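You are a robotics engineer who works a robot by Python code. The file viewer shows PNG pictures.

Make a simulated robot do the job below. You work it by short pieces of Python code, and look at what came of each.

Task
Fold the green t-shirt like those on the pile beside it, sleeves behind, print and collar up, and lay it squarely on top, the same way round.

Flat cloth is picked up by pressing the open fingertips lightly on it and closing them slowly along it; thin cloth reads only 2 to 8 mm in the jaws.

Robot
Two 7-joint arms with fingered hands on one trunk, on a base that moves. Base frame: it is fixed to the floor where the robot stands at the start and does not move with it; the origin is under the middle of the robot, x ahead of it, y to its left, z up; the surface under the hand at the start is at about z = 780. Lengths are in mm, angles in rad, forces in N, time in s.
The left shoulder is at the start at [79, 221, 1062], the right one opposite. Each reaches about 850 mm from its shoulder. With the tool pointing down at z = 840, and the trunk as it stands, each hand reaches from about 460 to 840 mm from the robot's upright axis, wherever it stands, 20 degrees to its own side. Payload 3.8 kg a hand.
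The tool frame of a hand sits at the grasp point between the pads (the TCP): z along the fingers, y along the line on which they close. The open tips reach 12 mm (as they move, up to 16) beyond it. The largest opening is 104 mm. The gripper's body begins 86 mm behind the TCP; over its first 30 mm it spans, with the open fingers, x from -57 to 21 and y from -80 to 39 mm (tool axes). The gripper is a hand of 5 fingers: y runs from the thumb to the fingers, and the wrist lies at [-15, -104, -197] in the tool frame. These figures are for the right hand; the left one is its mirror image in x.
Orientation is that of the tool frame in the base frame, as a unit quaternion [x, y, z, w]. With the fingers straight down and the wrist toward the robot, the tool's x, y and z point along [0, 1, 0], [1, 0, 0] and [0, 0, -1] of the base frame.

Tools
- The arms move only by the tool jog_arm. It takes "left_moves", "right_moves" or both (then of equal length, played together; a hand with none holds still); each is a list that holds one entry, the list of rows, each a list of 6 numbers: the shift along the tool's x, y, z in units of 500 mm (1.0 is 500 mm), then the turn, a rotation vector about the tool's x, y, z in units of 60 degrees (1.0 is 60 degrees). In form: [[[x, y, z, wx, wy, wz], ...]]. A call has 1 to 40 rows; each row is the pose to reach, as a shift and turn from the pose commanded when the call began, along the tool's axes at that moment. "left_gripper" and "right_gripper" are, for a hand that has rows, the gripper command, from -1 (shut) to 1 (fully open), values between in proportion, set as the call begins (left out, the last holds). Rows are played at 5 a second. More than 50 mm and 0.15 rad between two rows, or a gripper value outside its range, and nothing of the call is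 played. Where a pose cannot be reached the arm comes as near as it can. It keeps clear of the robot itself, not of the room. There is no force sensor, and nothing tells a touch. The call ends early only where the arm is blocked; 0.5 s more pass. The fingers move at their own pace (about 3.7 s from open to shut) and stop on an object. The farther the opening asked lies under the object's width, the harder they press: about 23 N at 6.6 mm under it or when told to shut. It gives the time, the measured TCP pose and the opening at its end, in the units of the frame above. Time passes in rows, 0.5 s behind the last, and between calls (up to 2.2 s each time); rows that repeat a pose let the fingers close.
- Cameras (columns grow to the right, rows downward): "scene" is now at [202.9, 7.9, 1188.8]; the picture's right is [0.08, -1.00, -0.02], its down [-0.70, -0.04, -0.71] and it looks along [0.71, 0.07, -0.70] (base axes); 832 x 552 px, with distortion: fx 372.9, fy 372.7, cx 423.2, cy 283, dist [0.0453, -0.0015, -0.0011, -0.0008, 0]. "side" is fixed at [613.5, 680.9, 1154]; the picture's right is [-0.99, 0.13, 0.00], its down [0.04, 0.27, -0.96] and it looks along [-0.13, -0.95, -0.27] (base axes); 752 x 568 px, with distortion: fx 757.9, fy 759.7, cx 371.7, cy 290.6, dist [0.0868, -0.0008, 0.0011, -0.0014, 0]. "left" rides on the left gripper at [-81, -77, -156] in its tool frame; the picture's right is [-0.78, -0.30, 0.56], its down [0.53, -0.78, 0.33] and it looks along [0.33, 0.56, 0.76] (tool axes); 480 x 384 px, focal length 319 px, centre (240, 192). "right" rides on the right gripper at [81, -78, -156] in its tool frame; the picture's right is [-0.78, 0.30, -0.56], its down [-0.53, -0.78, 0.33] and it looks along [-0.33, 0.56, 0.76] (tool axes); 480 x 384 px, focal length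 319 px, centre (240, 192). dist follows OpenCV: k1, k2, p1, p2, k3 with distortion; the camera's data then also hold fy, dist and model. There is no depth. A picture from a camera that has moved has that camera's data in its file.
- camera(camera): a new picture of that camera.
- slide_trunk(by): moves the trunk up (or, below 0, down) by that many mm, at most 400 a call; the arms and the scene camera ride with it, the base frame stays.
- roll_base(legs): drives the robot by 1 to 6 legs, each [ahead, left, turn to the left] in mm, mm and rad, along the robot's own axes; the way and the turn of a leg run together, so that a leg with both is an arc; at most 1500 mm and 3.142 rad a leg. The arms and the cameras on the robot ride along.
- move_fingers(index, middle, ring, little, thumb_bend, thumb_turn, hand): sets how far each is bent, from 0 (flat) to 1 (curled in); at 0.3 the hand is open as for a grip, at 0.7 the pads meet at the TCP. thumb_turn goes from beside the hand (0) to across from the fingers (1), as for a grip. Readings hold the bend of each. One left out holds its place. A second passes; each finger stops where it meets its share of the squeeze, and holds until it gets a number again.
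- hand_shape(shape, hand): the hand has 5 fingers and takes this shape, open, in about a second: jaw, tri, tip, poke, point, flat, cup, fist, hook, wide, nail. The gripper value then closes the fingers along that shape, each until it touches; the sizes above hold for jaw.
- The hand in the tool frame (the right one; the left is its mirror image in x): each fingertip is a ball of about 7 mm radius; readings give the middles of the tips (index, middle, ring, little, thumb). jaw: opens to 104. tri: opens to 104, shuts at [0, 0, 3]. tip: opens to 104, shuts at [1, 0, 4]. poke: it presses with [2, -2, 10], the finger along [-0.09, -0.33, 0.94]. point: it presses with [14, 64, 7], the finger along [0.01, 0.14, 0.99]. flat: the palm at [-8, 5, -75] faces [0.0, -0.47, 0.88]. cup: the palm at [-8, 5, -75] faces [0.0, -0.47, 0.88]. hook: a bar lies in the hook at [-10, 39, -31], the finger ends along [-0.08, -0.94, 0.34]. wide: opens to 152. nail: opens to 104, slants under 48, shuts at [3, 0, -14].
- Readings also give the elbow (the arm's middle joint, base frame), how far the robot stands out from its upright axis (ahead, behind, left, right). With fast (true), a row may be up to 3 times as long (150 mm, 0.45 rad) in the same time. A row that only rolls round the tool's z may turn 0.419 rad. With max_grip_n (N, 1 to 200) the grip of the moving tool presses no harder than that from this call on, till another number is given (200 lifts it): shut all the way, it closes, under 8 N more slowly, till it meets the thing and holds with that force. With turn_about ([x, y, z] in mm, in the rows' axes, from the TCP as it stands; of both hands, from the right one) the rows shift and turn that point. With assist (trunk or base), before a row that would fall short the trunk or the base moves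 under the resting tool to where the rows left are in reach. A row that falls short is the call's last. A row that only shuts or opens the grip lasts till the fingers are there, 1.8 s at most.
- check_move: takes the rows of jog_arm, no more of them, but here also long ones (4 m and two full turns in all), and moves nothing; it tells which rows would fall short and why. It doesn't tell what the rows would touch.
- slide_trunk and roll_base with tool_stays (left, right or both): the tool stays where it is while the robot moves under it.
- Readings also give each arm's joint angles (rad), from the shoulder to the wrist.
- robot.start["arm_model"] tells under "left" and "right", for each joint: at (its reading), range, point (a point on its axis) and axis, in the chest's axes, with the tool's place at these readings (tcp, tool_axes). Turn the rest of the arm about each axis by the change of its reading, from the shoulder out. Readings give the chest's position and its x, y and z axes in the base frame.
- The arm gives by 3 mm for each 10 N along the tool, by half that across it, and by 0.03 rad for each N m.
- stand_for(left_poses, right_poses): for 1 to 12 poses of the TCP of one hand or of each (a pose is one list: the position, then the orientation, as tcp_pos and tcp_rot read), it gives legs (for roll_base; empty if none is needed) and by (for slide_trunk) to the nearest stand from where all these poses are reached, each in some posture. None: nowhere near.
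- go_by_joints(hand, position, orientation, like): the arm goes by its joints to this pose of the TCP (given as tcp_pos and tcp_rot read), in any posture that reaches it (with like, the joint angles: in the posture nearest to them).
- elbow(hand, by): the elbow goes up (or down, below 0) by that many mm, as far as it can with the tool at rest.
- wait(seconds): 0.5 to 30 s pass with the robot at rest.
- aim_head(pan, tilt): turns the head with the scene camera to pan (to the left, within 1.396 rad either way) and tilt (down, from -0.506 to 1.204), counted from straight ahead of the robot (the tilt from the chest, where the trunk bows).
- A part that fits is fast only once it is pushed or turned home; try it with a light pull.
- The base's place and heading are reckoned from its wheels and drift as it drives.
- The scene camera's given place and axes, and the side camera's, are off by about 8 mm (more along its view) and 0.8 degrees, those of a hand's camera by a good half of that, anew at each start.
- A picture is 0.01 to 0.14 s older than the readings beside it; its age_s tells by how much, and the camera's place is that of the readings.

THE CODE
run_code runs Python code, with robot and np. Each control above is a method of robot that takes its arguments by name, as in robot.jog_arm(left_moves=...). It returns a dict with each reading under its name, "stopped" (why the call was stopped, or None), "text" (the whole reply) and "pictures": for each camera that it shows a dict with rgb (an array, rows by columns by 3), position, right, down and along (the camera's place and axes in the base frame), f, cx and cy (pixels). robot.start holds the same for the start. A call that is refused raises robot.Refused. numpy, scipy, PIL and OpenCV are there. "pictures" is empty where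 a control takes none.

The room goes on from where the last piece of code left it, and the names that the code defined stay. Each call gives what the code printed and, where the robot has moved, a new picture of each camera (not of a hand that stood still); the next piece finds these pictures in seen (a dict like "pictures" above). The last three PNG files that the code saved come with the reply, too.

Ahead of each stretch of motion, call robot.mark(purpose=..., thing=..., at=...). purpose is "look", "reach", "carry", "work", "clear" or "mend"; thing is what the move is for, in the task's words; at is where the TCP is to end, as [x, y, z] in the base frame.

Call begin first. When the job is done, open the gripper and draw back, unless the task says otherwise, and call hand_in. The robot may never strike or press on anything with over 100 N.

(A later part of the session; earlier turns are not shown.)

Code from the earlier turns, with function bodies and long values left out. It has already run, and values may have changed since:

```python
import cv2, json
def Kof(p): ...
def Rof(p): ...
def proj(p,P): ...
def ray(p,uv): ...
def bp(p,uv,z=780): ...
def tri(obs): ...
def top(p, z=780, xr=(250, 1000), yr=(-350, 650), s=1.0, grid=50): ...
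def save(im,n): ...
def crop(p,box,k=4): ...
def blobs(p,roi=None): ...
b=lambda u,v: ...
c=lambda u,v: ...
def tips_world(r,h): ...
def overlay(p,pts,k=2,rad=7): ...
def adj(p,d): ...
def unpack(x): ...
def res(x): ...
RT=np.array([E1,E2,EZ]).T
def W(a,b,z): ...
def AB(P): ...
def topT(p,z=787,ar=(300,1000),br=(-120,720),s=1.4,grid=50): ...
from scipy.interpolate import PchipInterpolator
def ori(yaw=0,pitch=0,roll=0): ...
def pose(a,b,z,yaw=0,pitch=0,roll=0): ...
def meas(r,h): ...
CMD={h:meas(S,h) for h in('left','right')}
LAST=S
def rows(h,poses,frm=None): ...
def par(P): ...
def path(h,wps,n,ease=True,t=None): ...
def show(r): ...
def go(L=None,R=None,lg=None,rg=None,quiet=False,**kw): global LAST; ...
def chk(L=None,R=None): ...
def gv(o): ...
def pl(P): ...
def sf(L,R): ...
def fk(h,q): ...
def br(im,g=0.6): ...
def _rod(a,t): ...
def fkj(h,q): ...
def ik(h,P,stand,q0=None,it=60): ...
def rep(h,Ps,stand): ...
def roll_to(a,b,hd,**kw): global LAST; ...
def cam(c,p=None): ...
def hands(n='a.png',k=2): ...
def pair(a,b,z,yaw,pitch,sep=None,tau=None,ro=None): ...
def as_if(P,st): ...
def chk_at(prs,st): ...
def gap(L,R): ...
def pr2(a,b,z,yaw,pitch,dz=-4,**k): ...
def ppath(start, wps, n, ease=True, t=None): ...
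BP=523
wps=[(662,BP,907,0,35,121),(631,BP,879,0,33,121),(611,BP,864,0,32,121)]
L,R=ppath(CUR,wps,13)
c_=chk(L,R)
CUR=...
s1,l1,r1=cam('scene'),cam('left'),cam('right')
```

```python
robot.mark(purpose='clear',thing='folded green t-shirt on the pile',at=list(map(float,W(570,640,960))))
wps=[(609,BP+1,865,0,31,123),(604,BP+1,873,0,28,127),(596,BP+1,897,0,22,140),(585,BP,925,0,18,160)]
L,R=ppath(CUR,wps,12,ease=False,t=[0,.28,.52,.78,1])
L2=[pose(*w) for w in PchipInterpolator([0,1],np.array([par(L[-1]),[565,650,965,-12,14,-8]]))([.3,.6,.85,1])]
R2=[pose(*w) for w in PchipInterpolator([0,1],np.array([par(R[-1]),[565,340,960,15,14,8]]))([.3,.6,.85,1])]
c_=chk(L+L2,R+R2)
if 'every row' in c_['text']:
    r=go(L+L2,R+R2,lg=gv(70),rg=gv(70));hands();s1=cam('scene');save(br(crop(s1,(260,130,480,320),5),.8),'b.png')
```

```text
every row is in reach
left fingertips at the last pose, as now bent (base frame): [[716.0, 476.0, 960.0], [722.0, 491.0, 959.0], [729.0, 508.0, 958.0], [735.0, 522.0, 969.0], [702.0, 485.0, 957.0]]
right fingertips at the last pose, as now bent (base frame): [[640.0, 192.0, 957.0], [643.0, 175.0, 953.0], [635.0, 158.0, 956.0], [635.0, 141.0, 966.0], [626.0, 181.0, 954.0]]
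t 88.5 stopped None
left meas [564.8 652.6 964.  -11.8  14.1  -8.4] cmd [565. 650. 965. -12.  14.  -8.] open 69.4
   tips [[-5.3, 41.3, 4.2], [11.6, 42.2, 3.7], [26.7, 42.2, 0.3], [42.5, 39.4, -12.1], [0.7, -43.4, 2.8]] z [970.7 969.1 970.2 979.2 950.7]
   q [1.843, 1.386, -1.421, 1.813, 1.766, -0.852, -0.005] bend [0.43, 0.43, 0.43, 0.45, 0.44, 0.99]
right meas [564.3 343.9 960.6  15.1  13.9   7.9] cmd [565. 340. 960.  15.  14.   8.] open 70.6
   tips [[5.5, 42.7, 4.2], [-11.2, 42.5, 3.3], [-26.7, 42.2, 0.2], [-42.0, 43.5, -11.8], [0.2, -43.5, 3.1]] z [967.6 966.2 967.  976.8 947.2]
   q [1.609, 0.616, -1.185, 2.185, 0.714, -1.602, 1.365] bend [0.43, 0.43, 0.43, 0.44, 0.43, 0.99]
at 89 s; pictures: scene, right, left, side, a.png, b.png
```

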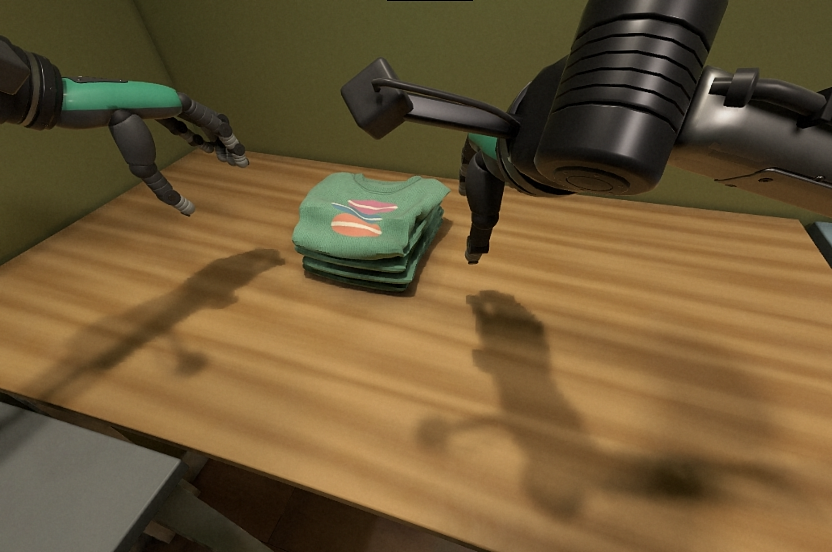

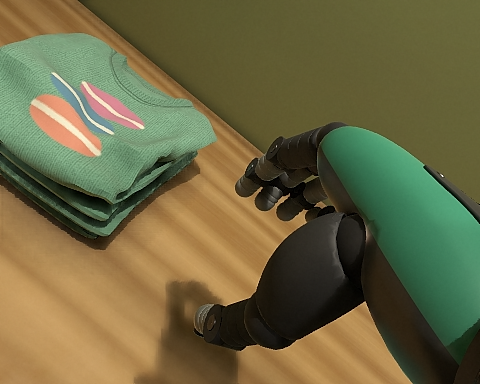

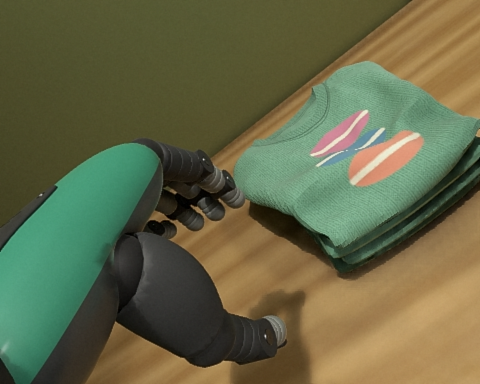

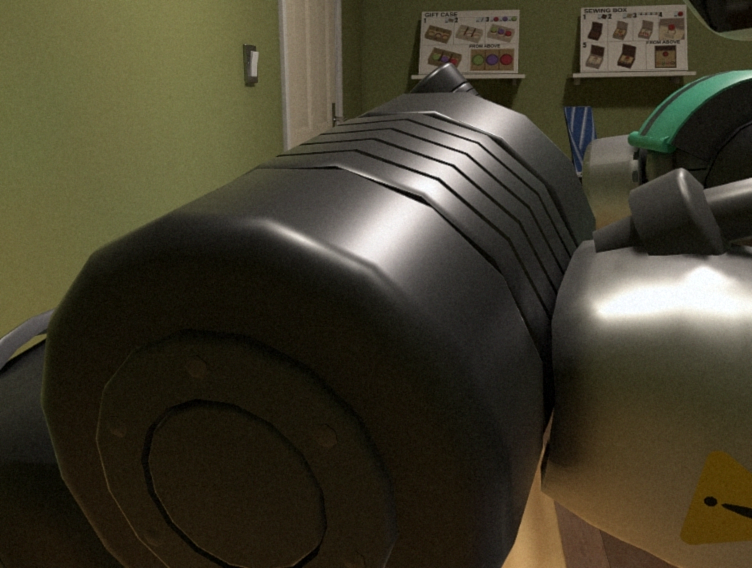

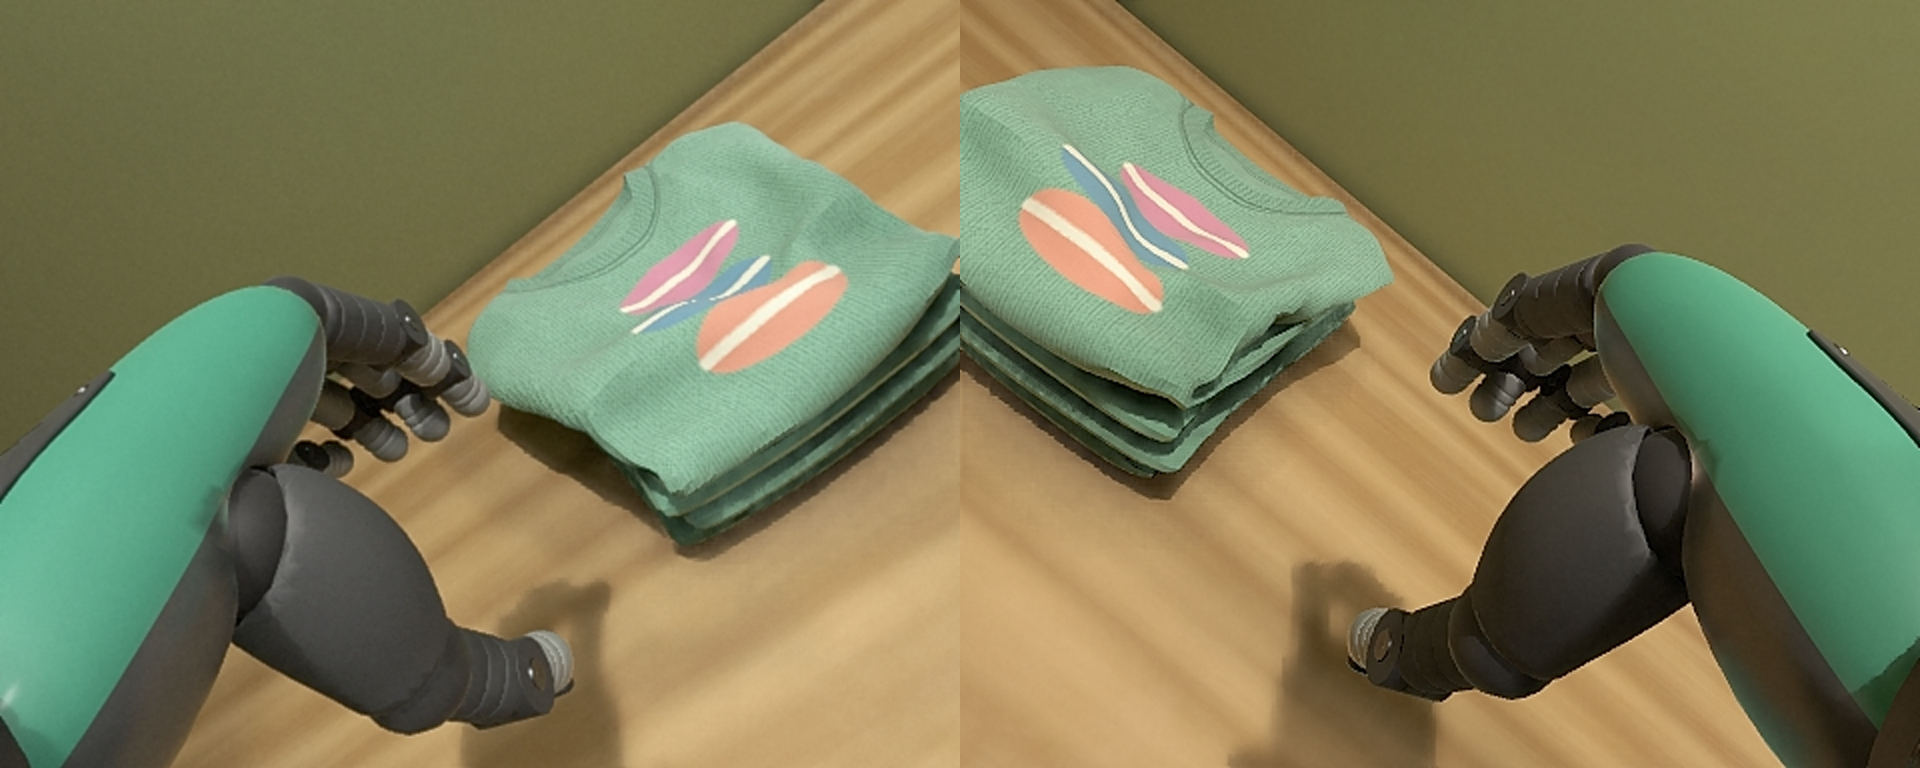

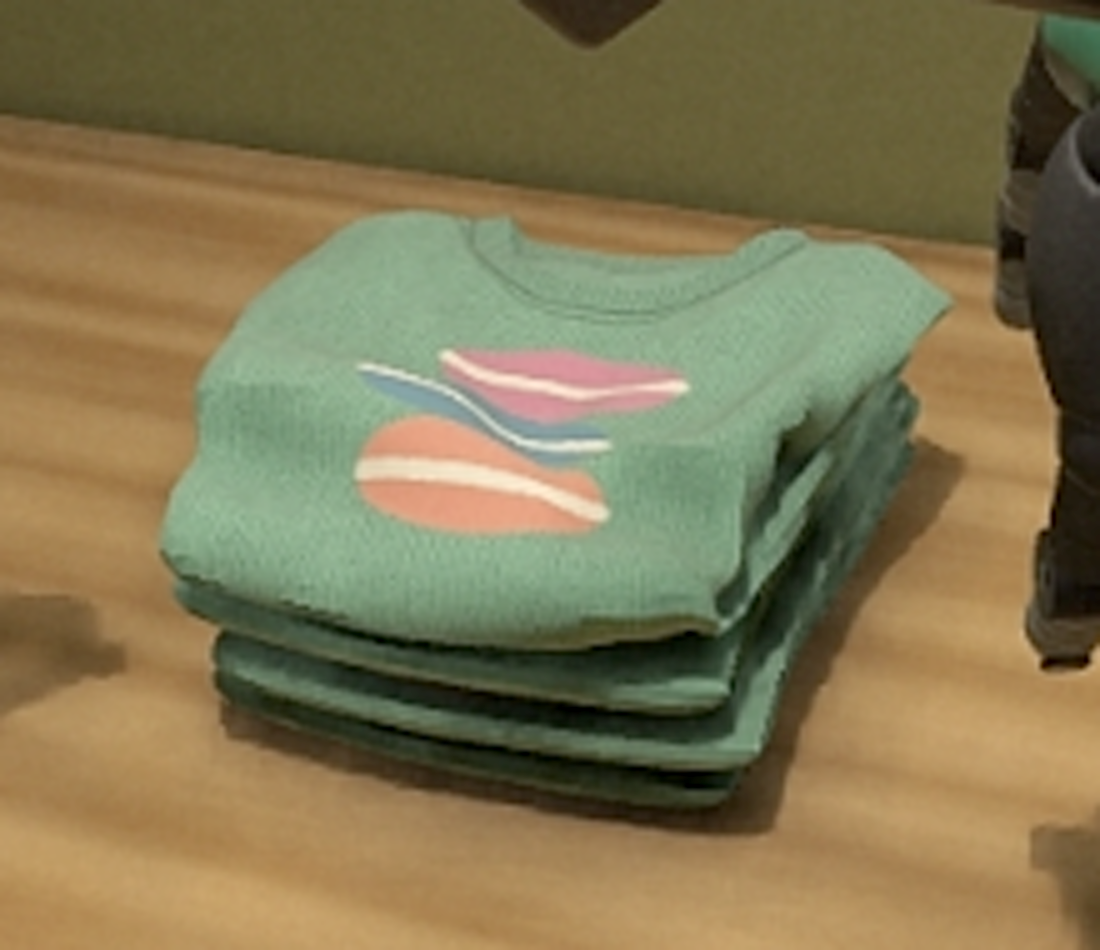

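```python
s1,l1,r1=cam('scene'),cam('left'),cam('right')
sx=lambda u,v:(260+(u+.5)/5-.5,130+(v+.5)/5-.5);lx=lambda u,v:((u+.5)/2-.5,(v+.5)/2-.5);rx=lambda u,v:((u-960+.5)/2-.5,(v+.5)/2-.5)
pts=dict(pinkL=((443,353),(622,311),(1126,164)),pinkR=((688,386),(734,221),(1247,256)),blueL=((360,367),(633,332),(1065,146)),blueR=((610,446),(768,257),(1187,267)),orL=((357,467),(702,367),(1023,203)),orR=((608,515),(839,268),(1160,308)),
 colL=((508,216),None,(1212,114)),colR=((775,229),(624,175),None),shR=((952,300),None,(1393,282)),nearR=((718,630),None,(1186,405)),nearL=((163,552),(682,495),None),neck=((600,316),(622,259),(1230,192)))
for n,(u,v,w) in pts.items():
    o=[(s1,sx(*u))]+([(l1,lx(*v))] if v else [])+([(r1,rx(*w))] if w else [])
    X,e=tri(o);print(n,AB(X).round(),e)
save(np.hstack([topT(c_,862,(560,860),(390,670),2.25,20) for c_ in(s1,l1,r1)]),'a.png')
save(br(crop(l1,(220,40,480,290),4),.75),'b.png');save(br(crop(r1,(0,20,240,260),4),.75),'c.png')
```

```text
pinkL [697. 561. 867.] [1.8, 1.1, 2.9]
pinkR [705. 483. 864.] [1.8, 0.9, 2.6]
blueL [664. 569. 882.] [1.4, 1.5, 2.9]
blueR [666. 493. 867.] [1.5, 0.6, 2.0]
orL [631. 556. 871.] [2.3, 1.4, 3.5]
orR [634. 480. 868.] [1.6, 0.4, 1.7]
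colL [760. 563. 882.] [1.1, 1.1]
colR [812. 490. 861.] [0.5, 0.5]
shR [759. 415. 873.] [2.0, 2.0]
nearR [603. 437. 863.] [0.3, 0.3]
nearL [594. 600. 860.] [1.5, 1.5]
neck [755. 532. 851.] [2.2, 0.4, 2.5]
at 89 s; pictures: a.png, b.png, c.png
```

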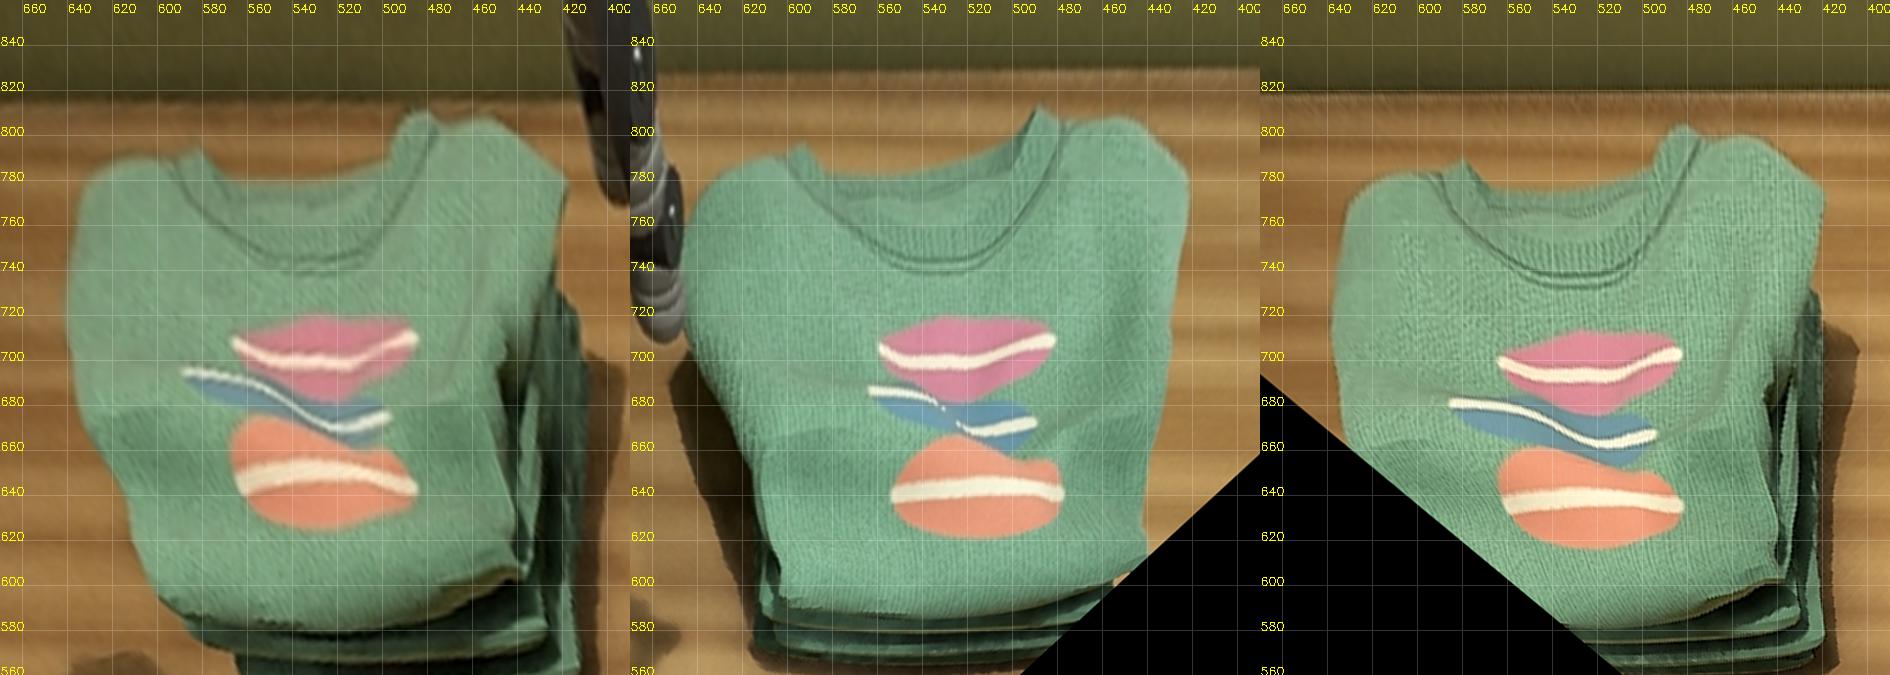

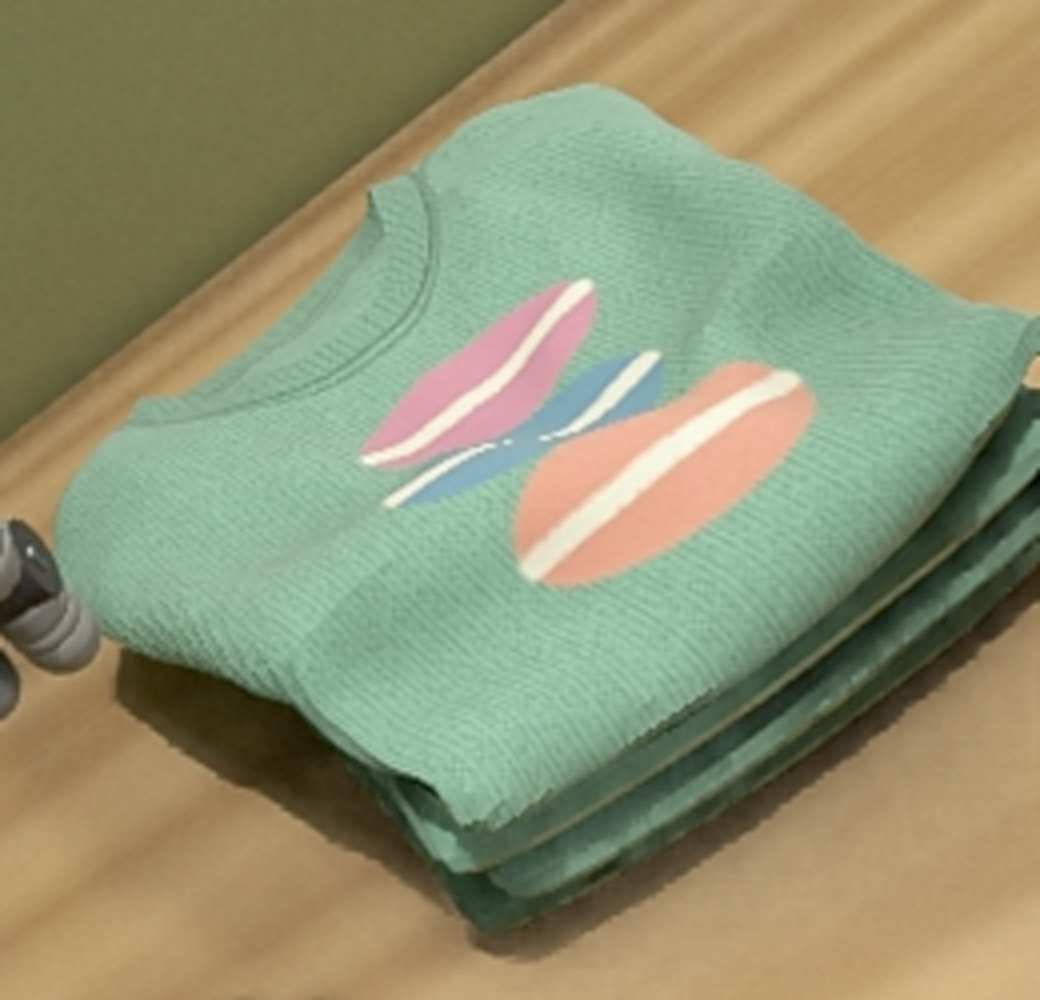

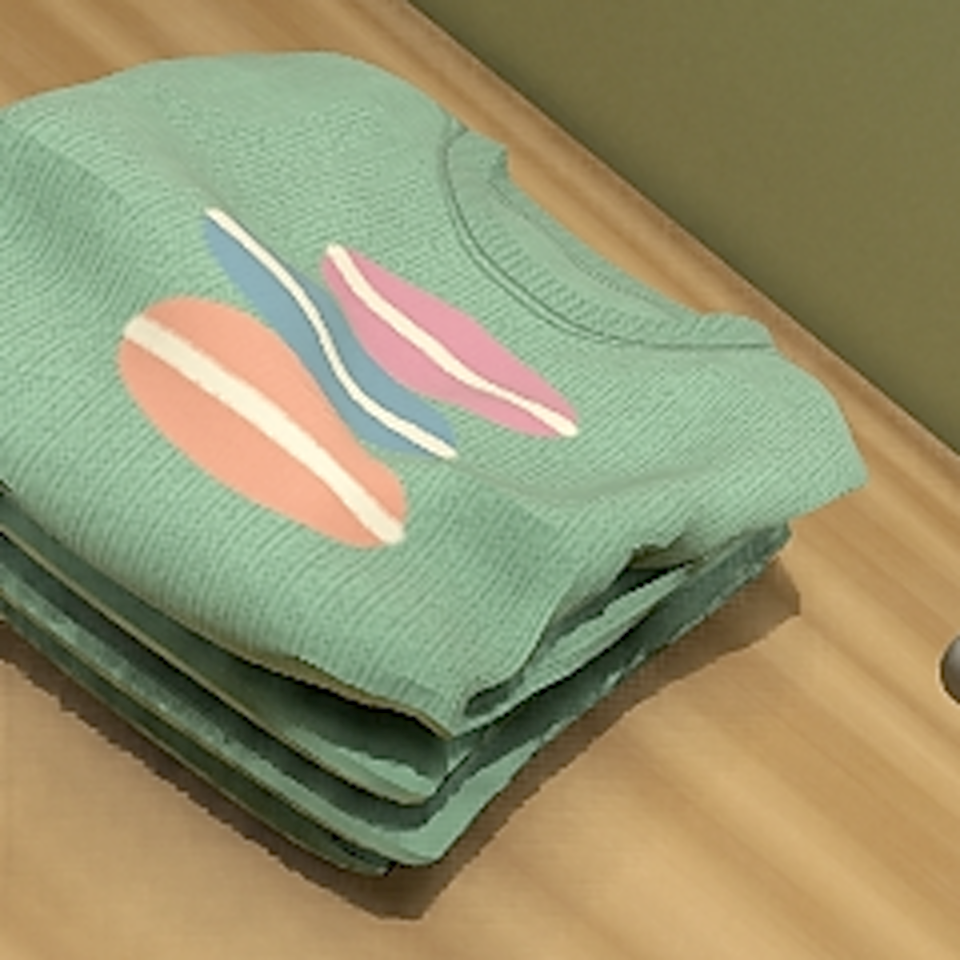

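```python
def sidepose(h,a,b,z,pitch,psi,yaw=90):
    sg=1 if h=='left' else -1
    return (W(a,b,z),ori(-sg*yaw,pitch,sg*psi))
for psi in(-40,40):
    P=sidepose('left',750,625,858,15,psi);print(psi,AB(P[0]+P[1].apply([15,-104,-197])),AB(P[0]+P[1].apply([-81,-77,-156])))
st=(60.6,237.8,12.6,0)
for yaw,psi in[(90,45),(80,40),(75,35),(70,30),(80,50)]:
    print(yaw,psi)
    for h,bs in(('left',(650,625,580,600)),('right',(415,440,475,455))):
        rep(h,[sidepose(h,a,b_,z,p,psi,yaw) for a,b_,z,p in zip((745,748,755,760),bs,(880,858,885,868),(15,15,35,35))],st)
```

```text
-40 [888.12  762.019 967.538] [ 788.225  743.782 1003.794]
40 [634.862 767.01  986.165] [587.676 716.83  903.21 ]
90 45
   left e0 m0.38j4 d619 elz1006 | e0 m0.54j4 d612 elz979 | e0 m0.45j4 d616 elz970 | e13 m0.30j4 d621 elz982
   right e0 m0.89j2 d495 elz972 | e0 m0.80j2 d513 elz964 | e0 m0.73j2 d526 elz931 | e0 m0.79j2 d524 elz930
80 40
   left e0 m0.70j4 d600 elz982 | e0 m0.78j4 d593 elz964 | e0 m0.77j4 d593 elz938 | e0 m0.56j4 d610 elz953
   right e0 m0.84j2 d495 elz971 | e0 m0.75j2 d514 elz967 | e0 m0.71j2 d520 elz931 | e0 m0.76j2 d517 elz928
75 35
   left e0 m0.71j4 d599 elz986 | e0 m0.79j4 d592 elz970 | e0 m0.81j4 d590 elz940 | e0 m0.62j4 d606 elz951
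   right e0 m0.81j2 d500 elz974 | e0 m0.73j2 d519 elz973 | e0 m0.70j2 d520 elz939 | e0 m0.76j2 d517 elz936
70 30
   left e0 m0.71j4 d600 elz992 | e0 m0.78j4 d592 elz976 | e0 m0.84j4 d587 elz943 | e0 m0.66j4 d604 elz951
   right e0 m0.79j2 d506 elz977 | e0 m0.71j2 d524 elz978 | e0 m0.70j2 d521 elz946 | e0 m0.76j2 d518 elz943
80 50
   left e0 m0.94j4 d576 elz952 | e0 m0.99j4 d570 elz935 | e0 m0.89j2 d569 elz904 | e0 m0.84j2 d586 elz908
   right e0 m0.84j2 d483 elz964 | e0 m0.75j2 d503 elz956 | e0 m0.67j2 d515 elz918 | e0 m0.73j2 d512 elz915
at 89 s; pictures: none, as the robot has not moved
```

```python
eL=[745,634,897,-78,15,42];eR=[755,432,900,78,15,-42]
L=path('left',[(660,650,945,-45,15,18),eL],19);R=path('right',[(665,395,945,48,15,-18),eR],19)
def maxstep(h,Ps):
    q=[CMD[h]]+Ps;return max(np.linalg.norm(u[0]-v[0]) for u,v in zip(q,q[1:])).round(1),round(max((u[1].inv()*v[1]).magnitude() for u,v in zip(q,q[1:])),3)
print(maxstep('left',L),maxstep('right',R),gap(L,R).min());c_=chk(L,R)
if 'every row' in c_['text']:
    robot.mark(purpose='mend',thing='green t-shirt, shoulder folds that rolled out past the pile',at=list(map(float,L[-1][0])))
    r=go(L,R,lg=gv(44),rg=gv(44));hands();s1=cam('scene');save(br(crop(s1,(260,110,500,310),5),.8),'b.png');print(AB(r['left_elbow']),AB(r['right_elbow']))
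```

```text
(np.float64(13.6), 0.09) (np.float64(15.5), 0.088) 75.0
every row is in reach
left fingertips at the last pose, as now bent (base frame): [[881.0, 380.0, 899.0], [894.0, 382.0, 910.0], [903.0, 385.0, 924.0], [906.0, 392.0, 941.0], [889.0, 463.0, 882.0]]
right fingertips at the last pose, as now bent (base frame): [[860.0, 264.0, 904.0], [869.0, 255.0, 914.0], [876.0, 248.0, 928.0], [877.0, 243.0, 946.0], [825.0, 187.0, 886.0]]
t 92.8 stopped None
left meas [744.8 636.2 895.3 -77.9  15.2  42. ] cmd [745. 634. 897. -78.  15.  42.] open 43.8
   tips [[-6.2, 28.5, 3.5], [11.2, 29.0, 3.9], [26.6, 30.5, -0.2], [43.4, 31.6, -12.5], [0.9, -29.5, 2.6]] z [896.2 907.3 920.6 940.6 886.3]
   q [1.538, 0.738, -1.152, 0.925, 2.244, -0.929, -1.929] bend [0.54, 0.53, 0.53, 0.53, 0.53, 1.0]
right meas [755.4 434.9 900.4  78.1  14.7 -41.9] cmd [755. 432. 900.  78.  15. -42.] open 43.6
   tips [[6.8, 29.1, 4.3], [-11.3, 28.7, 4.0], [-27.1, 29.1, 0.6], [-43.5, 30.1, -12.2], [-0.5, -29.2, 2.4]] z [900.3 912.1 924.9 944.9 891.6]
   q [1.676, 0.386, -1.485, 1.415, 0.642, -0.667, 0.117] bend [0.53, 0.54, 0.53, 0.53, 0.53, 1.0]
[ 272.562  694.406 1010.   ] [ 474.945   20.628 1026.   ]
at 93 s; pictures: scene, right, left, side, a.png, b.png
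```

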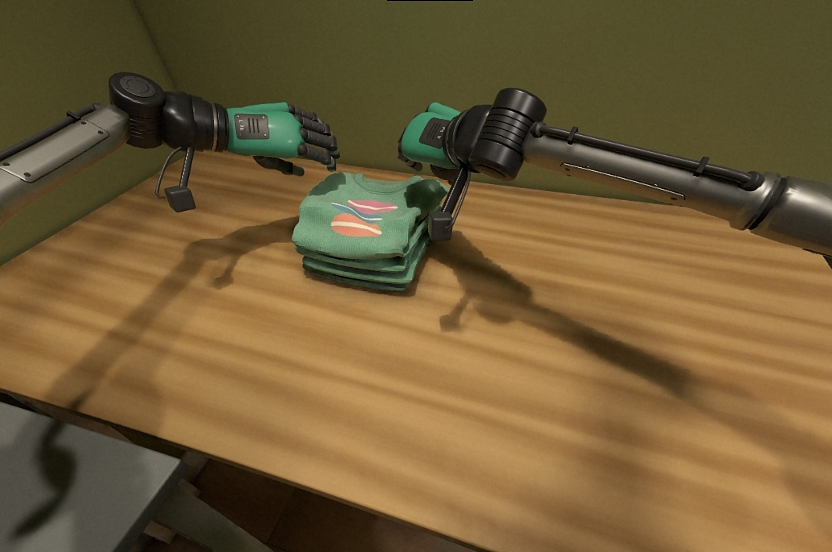

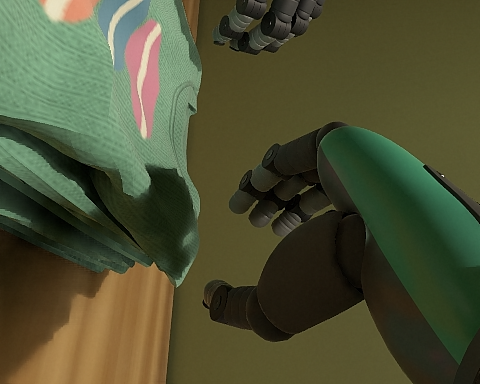

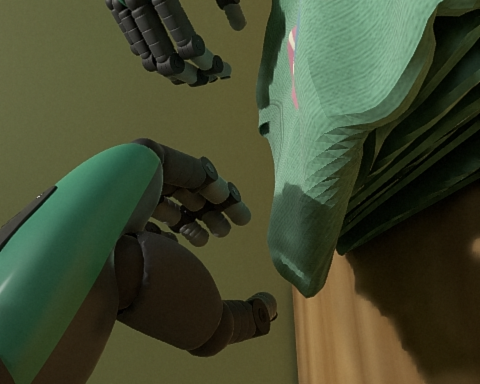

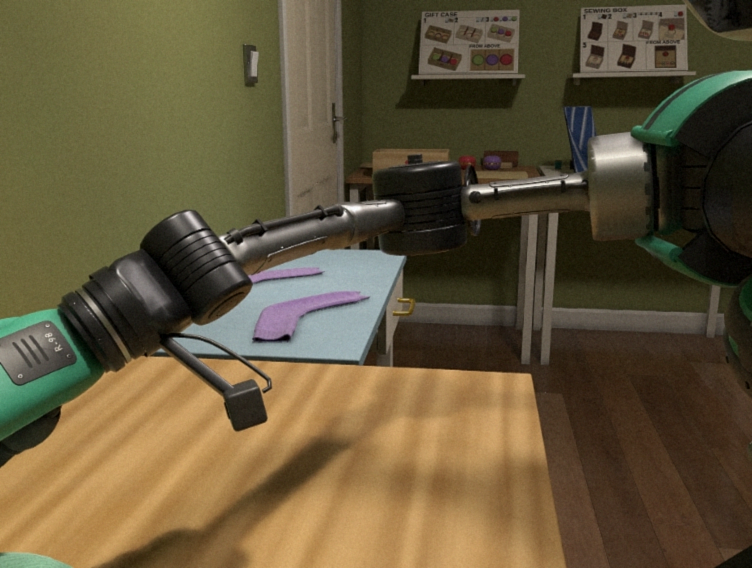

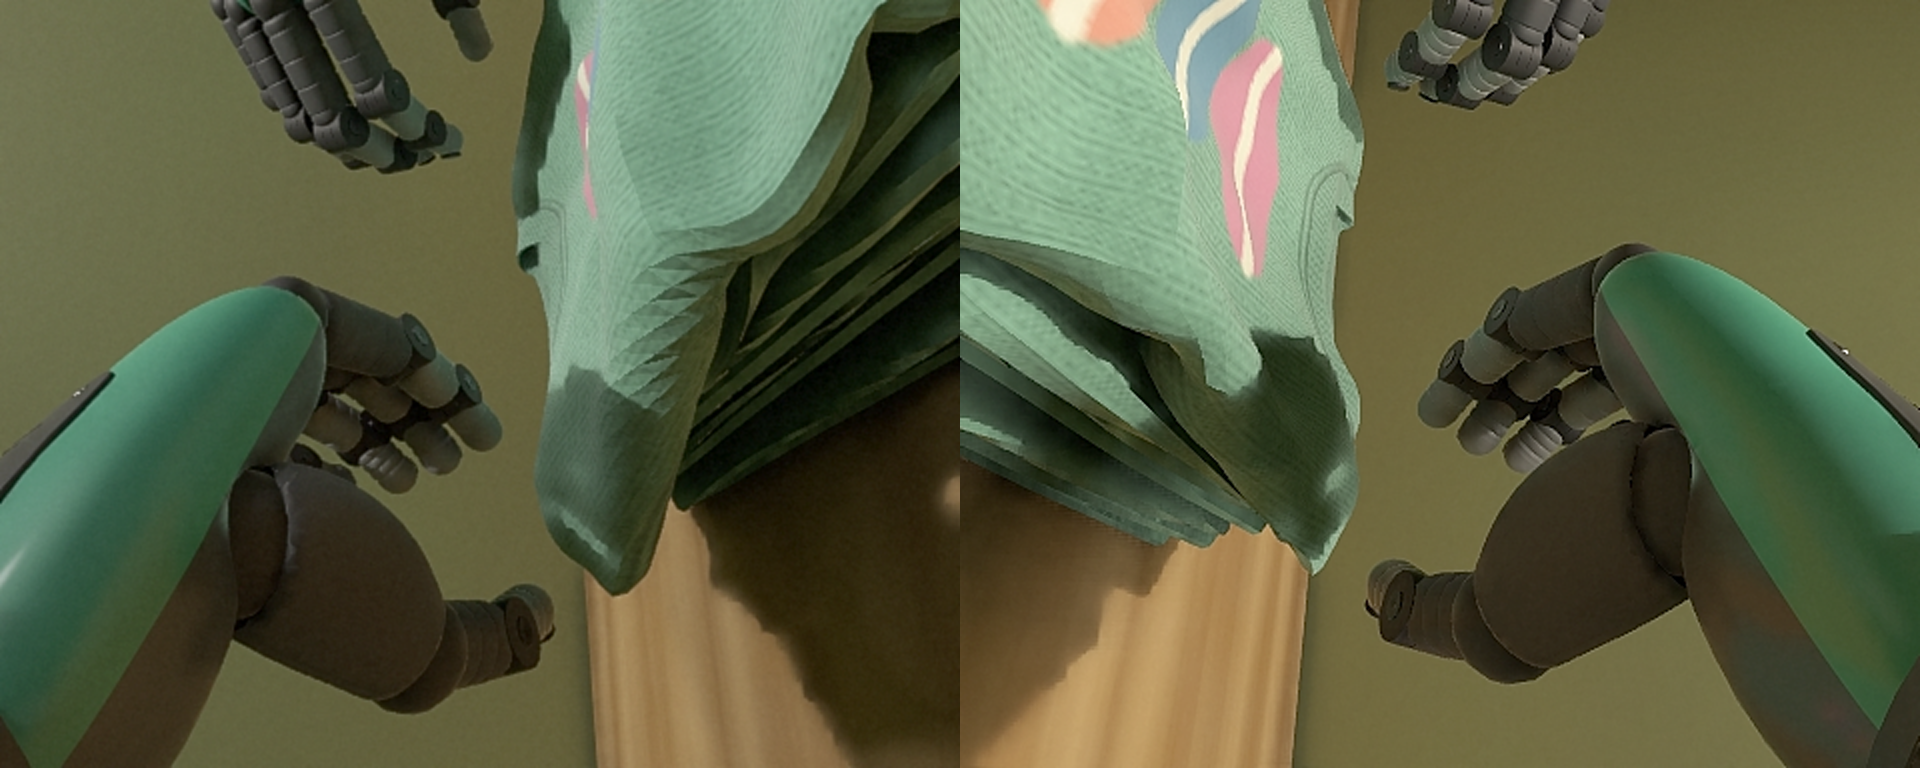

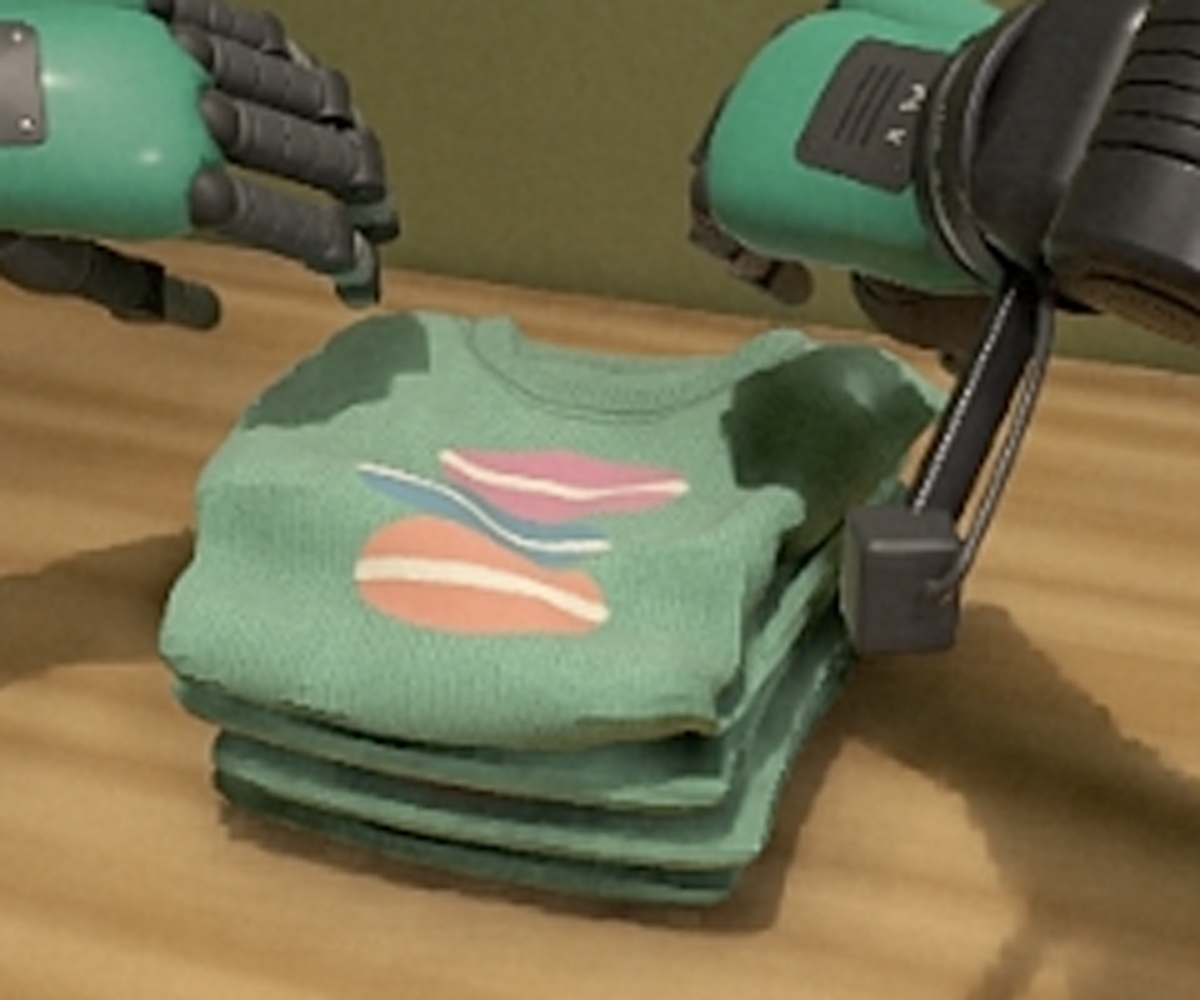

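```python
def front(p,a,br_=(560,690),zr=(800,920),s=6,g=0.6):
    H=int((zr[1]-zr[0])*s);Wd=int((br_[1]-br_[0])*s)
    Z,B=np.meshgrid(zr[1]-np.arange(H)/s,br_[1]-np.arange(Wd)/s,indexing='ij')
    P=np.c_[np.full(Z.size,a),B.ravel(),Z.ravel()]@RT.T
    uv=np.nan_to_num(proj(p,P),nan=-10).reshape(H,Wd,2).astype(np.float32)
    im=br(cv2.remap(np.ascontiguousarray(p['rgb']),uv[...,0],uv[...,1],cv2.INTER_CUBIC),g);o=im.copy()
    for z in range(zr[0],zr[1],10): cv2.line(o,(0,int((zr[1]-z)*s)),(Wd,int((zr[1]-z)*s)),(255,255,255),1)
    for b_ in range(br_[0],br_[1],10): cv2.line(o,(int((br_[1]-b_)*s),0),(int((br_[1]-b_)*s),H),(255,255,255),1)
    im=cv2.addWeighted(im,.8,o,.2,0)
    for z in range(zr[0],zr[1],10): cv2.putText(im,str(z),(0,int((zr[1]-z)*s)),0,.45,(255,255,0),1)
    for b_ in range(br_[0],br_[1],10): cv2.putText(im,str(b_),(int((br_[1]-b_)*s),12),0,.45,(255,255,0),1)
    return im
def fronts(n='a.png',aL=747,aR=757):
    l1,r1=cam('left'),cam('right')
    save(np.hstack([front(l1,aL,(530,690)),front(r1,aR,(380,540))]),n);return l1,r1
l2,r2=fronts();print(AB(l2['position']),AB(r2['position']))
print('tips',AB(tips_world(LAST,'left')),AB(tips_world(LAST,'right')))
X,e=tri([(r2,(177,287)),(r1,rx(1393,282)),(s1,sx(952,300))]);print('right corner',AB(X),e)
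```

```text
[566.007 690.847 932.464] [579.357 378.656 943.196]
tips [[748.737 607.153 896.238]
 [761.118 612.353 907.322]
 [769.193 616.178 920.603]
 [772.453 621.244 940.564]
 [741.255 664.254 886.302]] [[759.44  464.841 900.317]
 [771.694 458.661 912.129]
 [780.365 453.826 924.888]
 [783.058 448.92  944.95 ]
 [751.562 407.246 891.566]]
right corner [782.643 418.626 856.956] [1.8, 2.4, 3.0]
at 93 s; pictures: a.png
```

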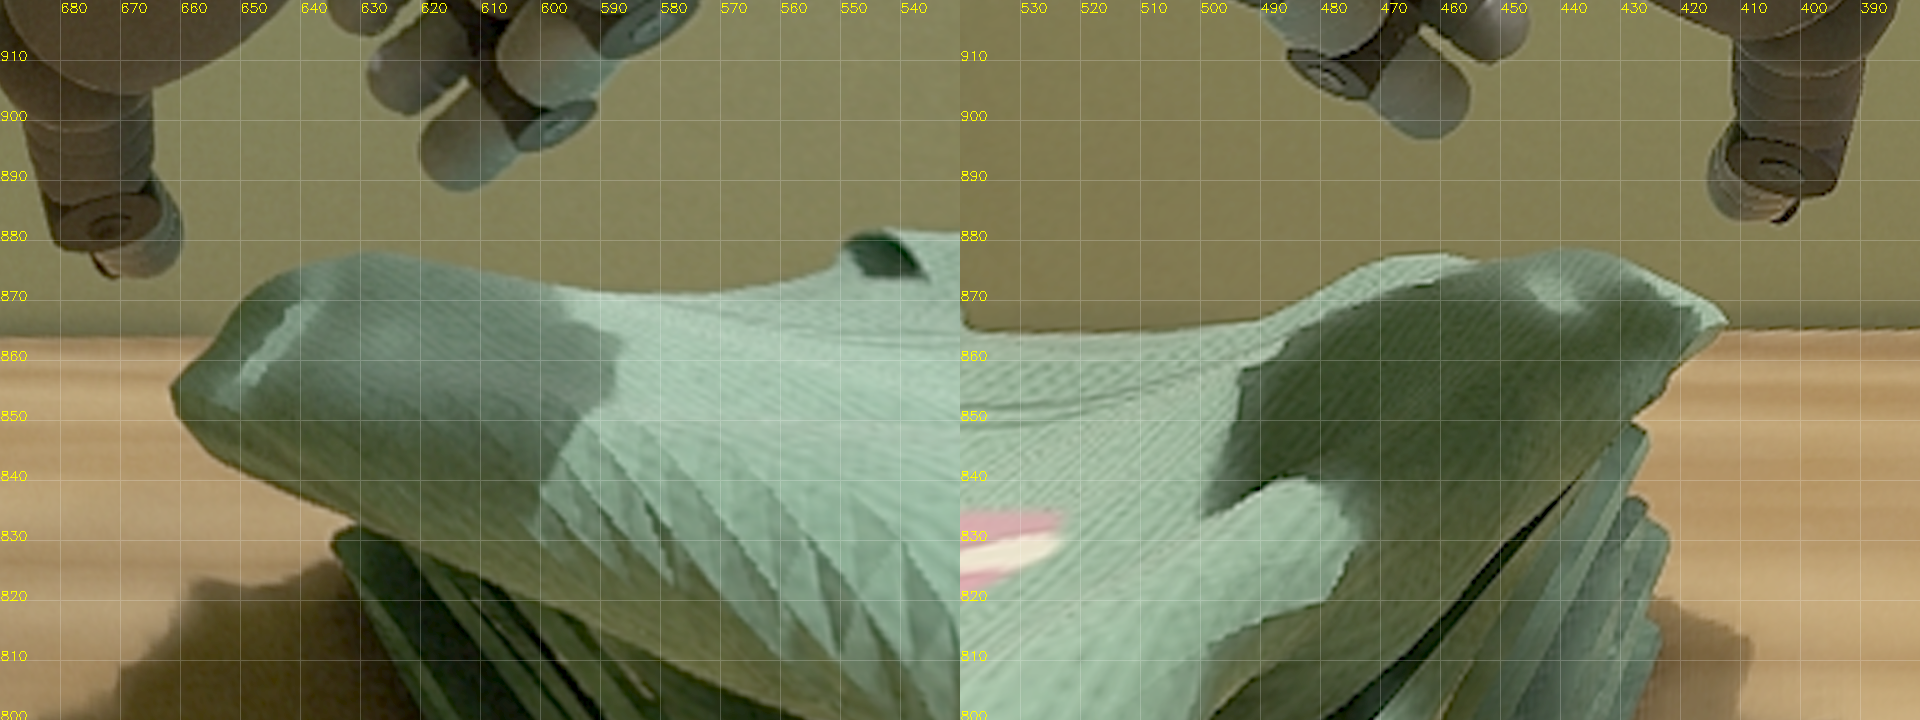

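```python
OFF=np.array([0,2.5,0.]) # measured minus my record of the command, since the sidestep
def byindex(h,a,b,z,op,pitch,yaw=78,psi=42):
    sg=1 if h=='left' else -1
    R_=ori(-sg*yaw,pitch,sg*psi);ix=np.array([-sg*6.3,op/2+7,4])
    P=W(a,b,z)-R_.apply(ix)-RT@OFF+[0,0,1.3 if h=='left' else 0]
    return (P,R_),AB(P+RT@OFF+R_.apply([0,-op/2-7.5,3]))
gL,tL=byindex('left',752,600,863,54,22);gR,tR=byindex('right',762,477,860,56,13)
print(par(gL),tL,par(gR),tR)
L=path('left',[par(gL)+[0,2,18,0,-2,0],par(gL)],8);R=path('right',[par(gR)+[0,-3,18,0,0,0],par(gR)],8)
c_=chk(L,R)
if 'every row' in c_['text']:
    r=go(L,R,lg=gv(54),rg=gv(56));fronts(aL=752,aR=762);s1=cam('scene');save(br(crop(s1,(260,110,500,310),5),.8),'b.png')
```

```text
[746.847 631.386 858.228 -78.     22.     42.   ] [742.334 664.775 843.237] [756.535 439.144 859.131  78.     13.    -42.   ] [751.411 407.883 848.973]
every row is in reach
left fingertips at the last pose, as now bent (base frame): [[883.0, 390.0, 861.0], [895.0, 393.0, 871.0], [905.0, 397.0, 885.0], [909.0, 403.0, 903.0], [889.0, 445.0, 843.0]]
right fingertips at the last pose, as now bent (base frame): [[857.0, 259.0, 858.0], [867.0, 251.0, 869.0], [874.0, 245.0, 883.0], [876.0, 240.0, 902.0], [834.0, 206.0, 850.0]]
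t 94.8 stopped None
left meas [747.2 634.3 856.7 -77.9  22.4  42. ] cmd [746.8 631.4 858.2 -78.   22.   42. ] open 53.2
   tips [[-6.7, 33.6, 4.1], [10.2, 34.3, 4.2], [27.1, 33.8, -0.3], [43.3, 35.9, -12.7], [-0.1, -34.9, 3.2]] z [862.5 873.2 886.6 905.9 841.2]
   q [1.415, 0.67, -1.044, 0.796, 2.356, -0.96, -2.084] bend [0.49, 0.49, 0.5, 0.49, 0.5, 1.0]
right meas [756.3 442.3 859.2  78.2  12.9 -42.2] cmd [756.5 439.1 859.1  78.   13.  -42. ] open 54.2
   tips [[6.1, 35.6, 4.5], [-11.1, 35.4, 3.6], [-27.1, 36.3, -0.7], [-42.8, 38.2, -12.1], [-0.7, -36.1, 2.8]] z [859.9 871.8 885.5 904.5 849.6]
   q [1.623, 0.337, -1.522, 1.346, 0.571, -0.63, 0.145] bend [0.49, 0.49, 0.48, 0.48, 0.51, 1.0]
at 95 s; pictures: scene, right, left, side, a.png, b.png
```

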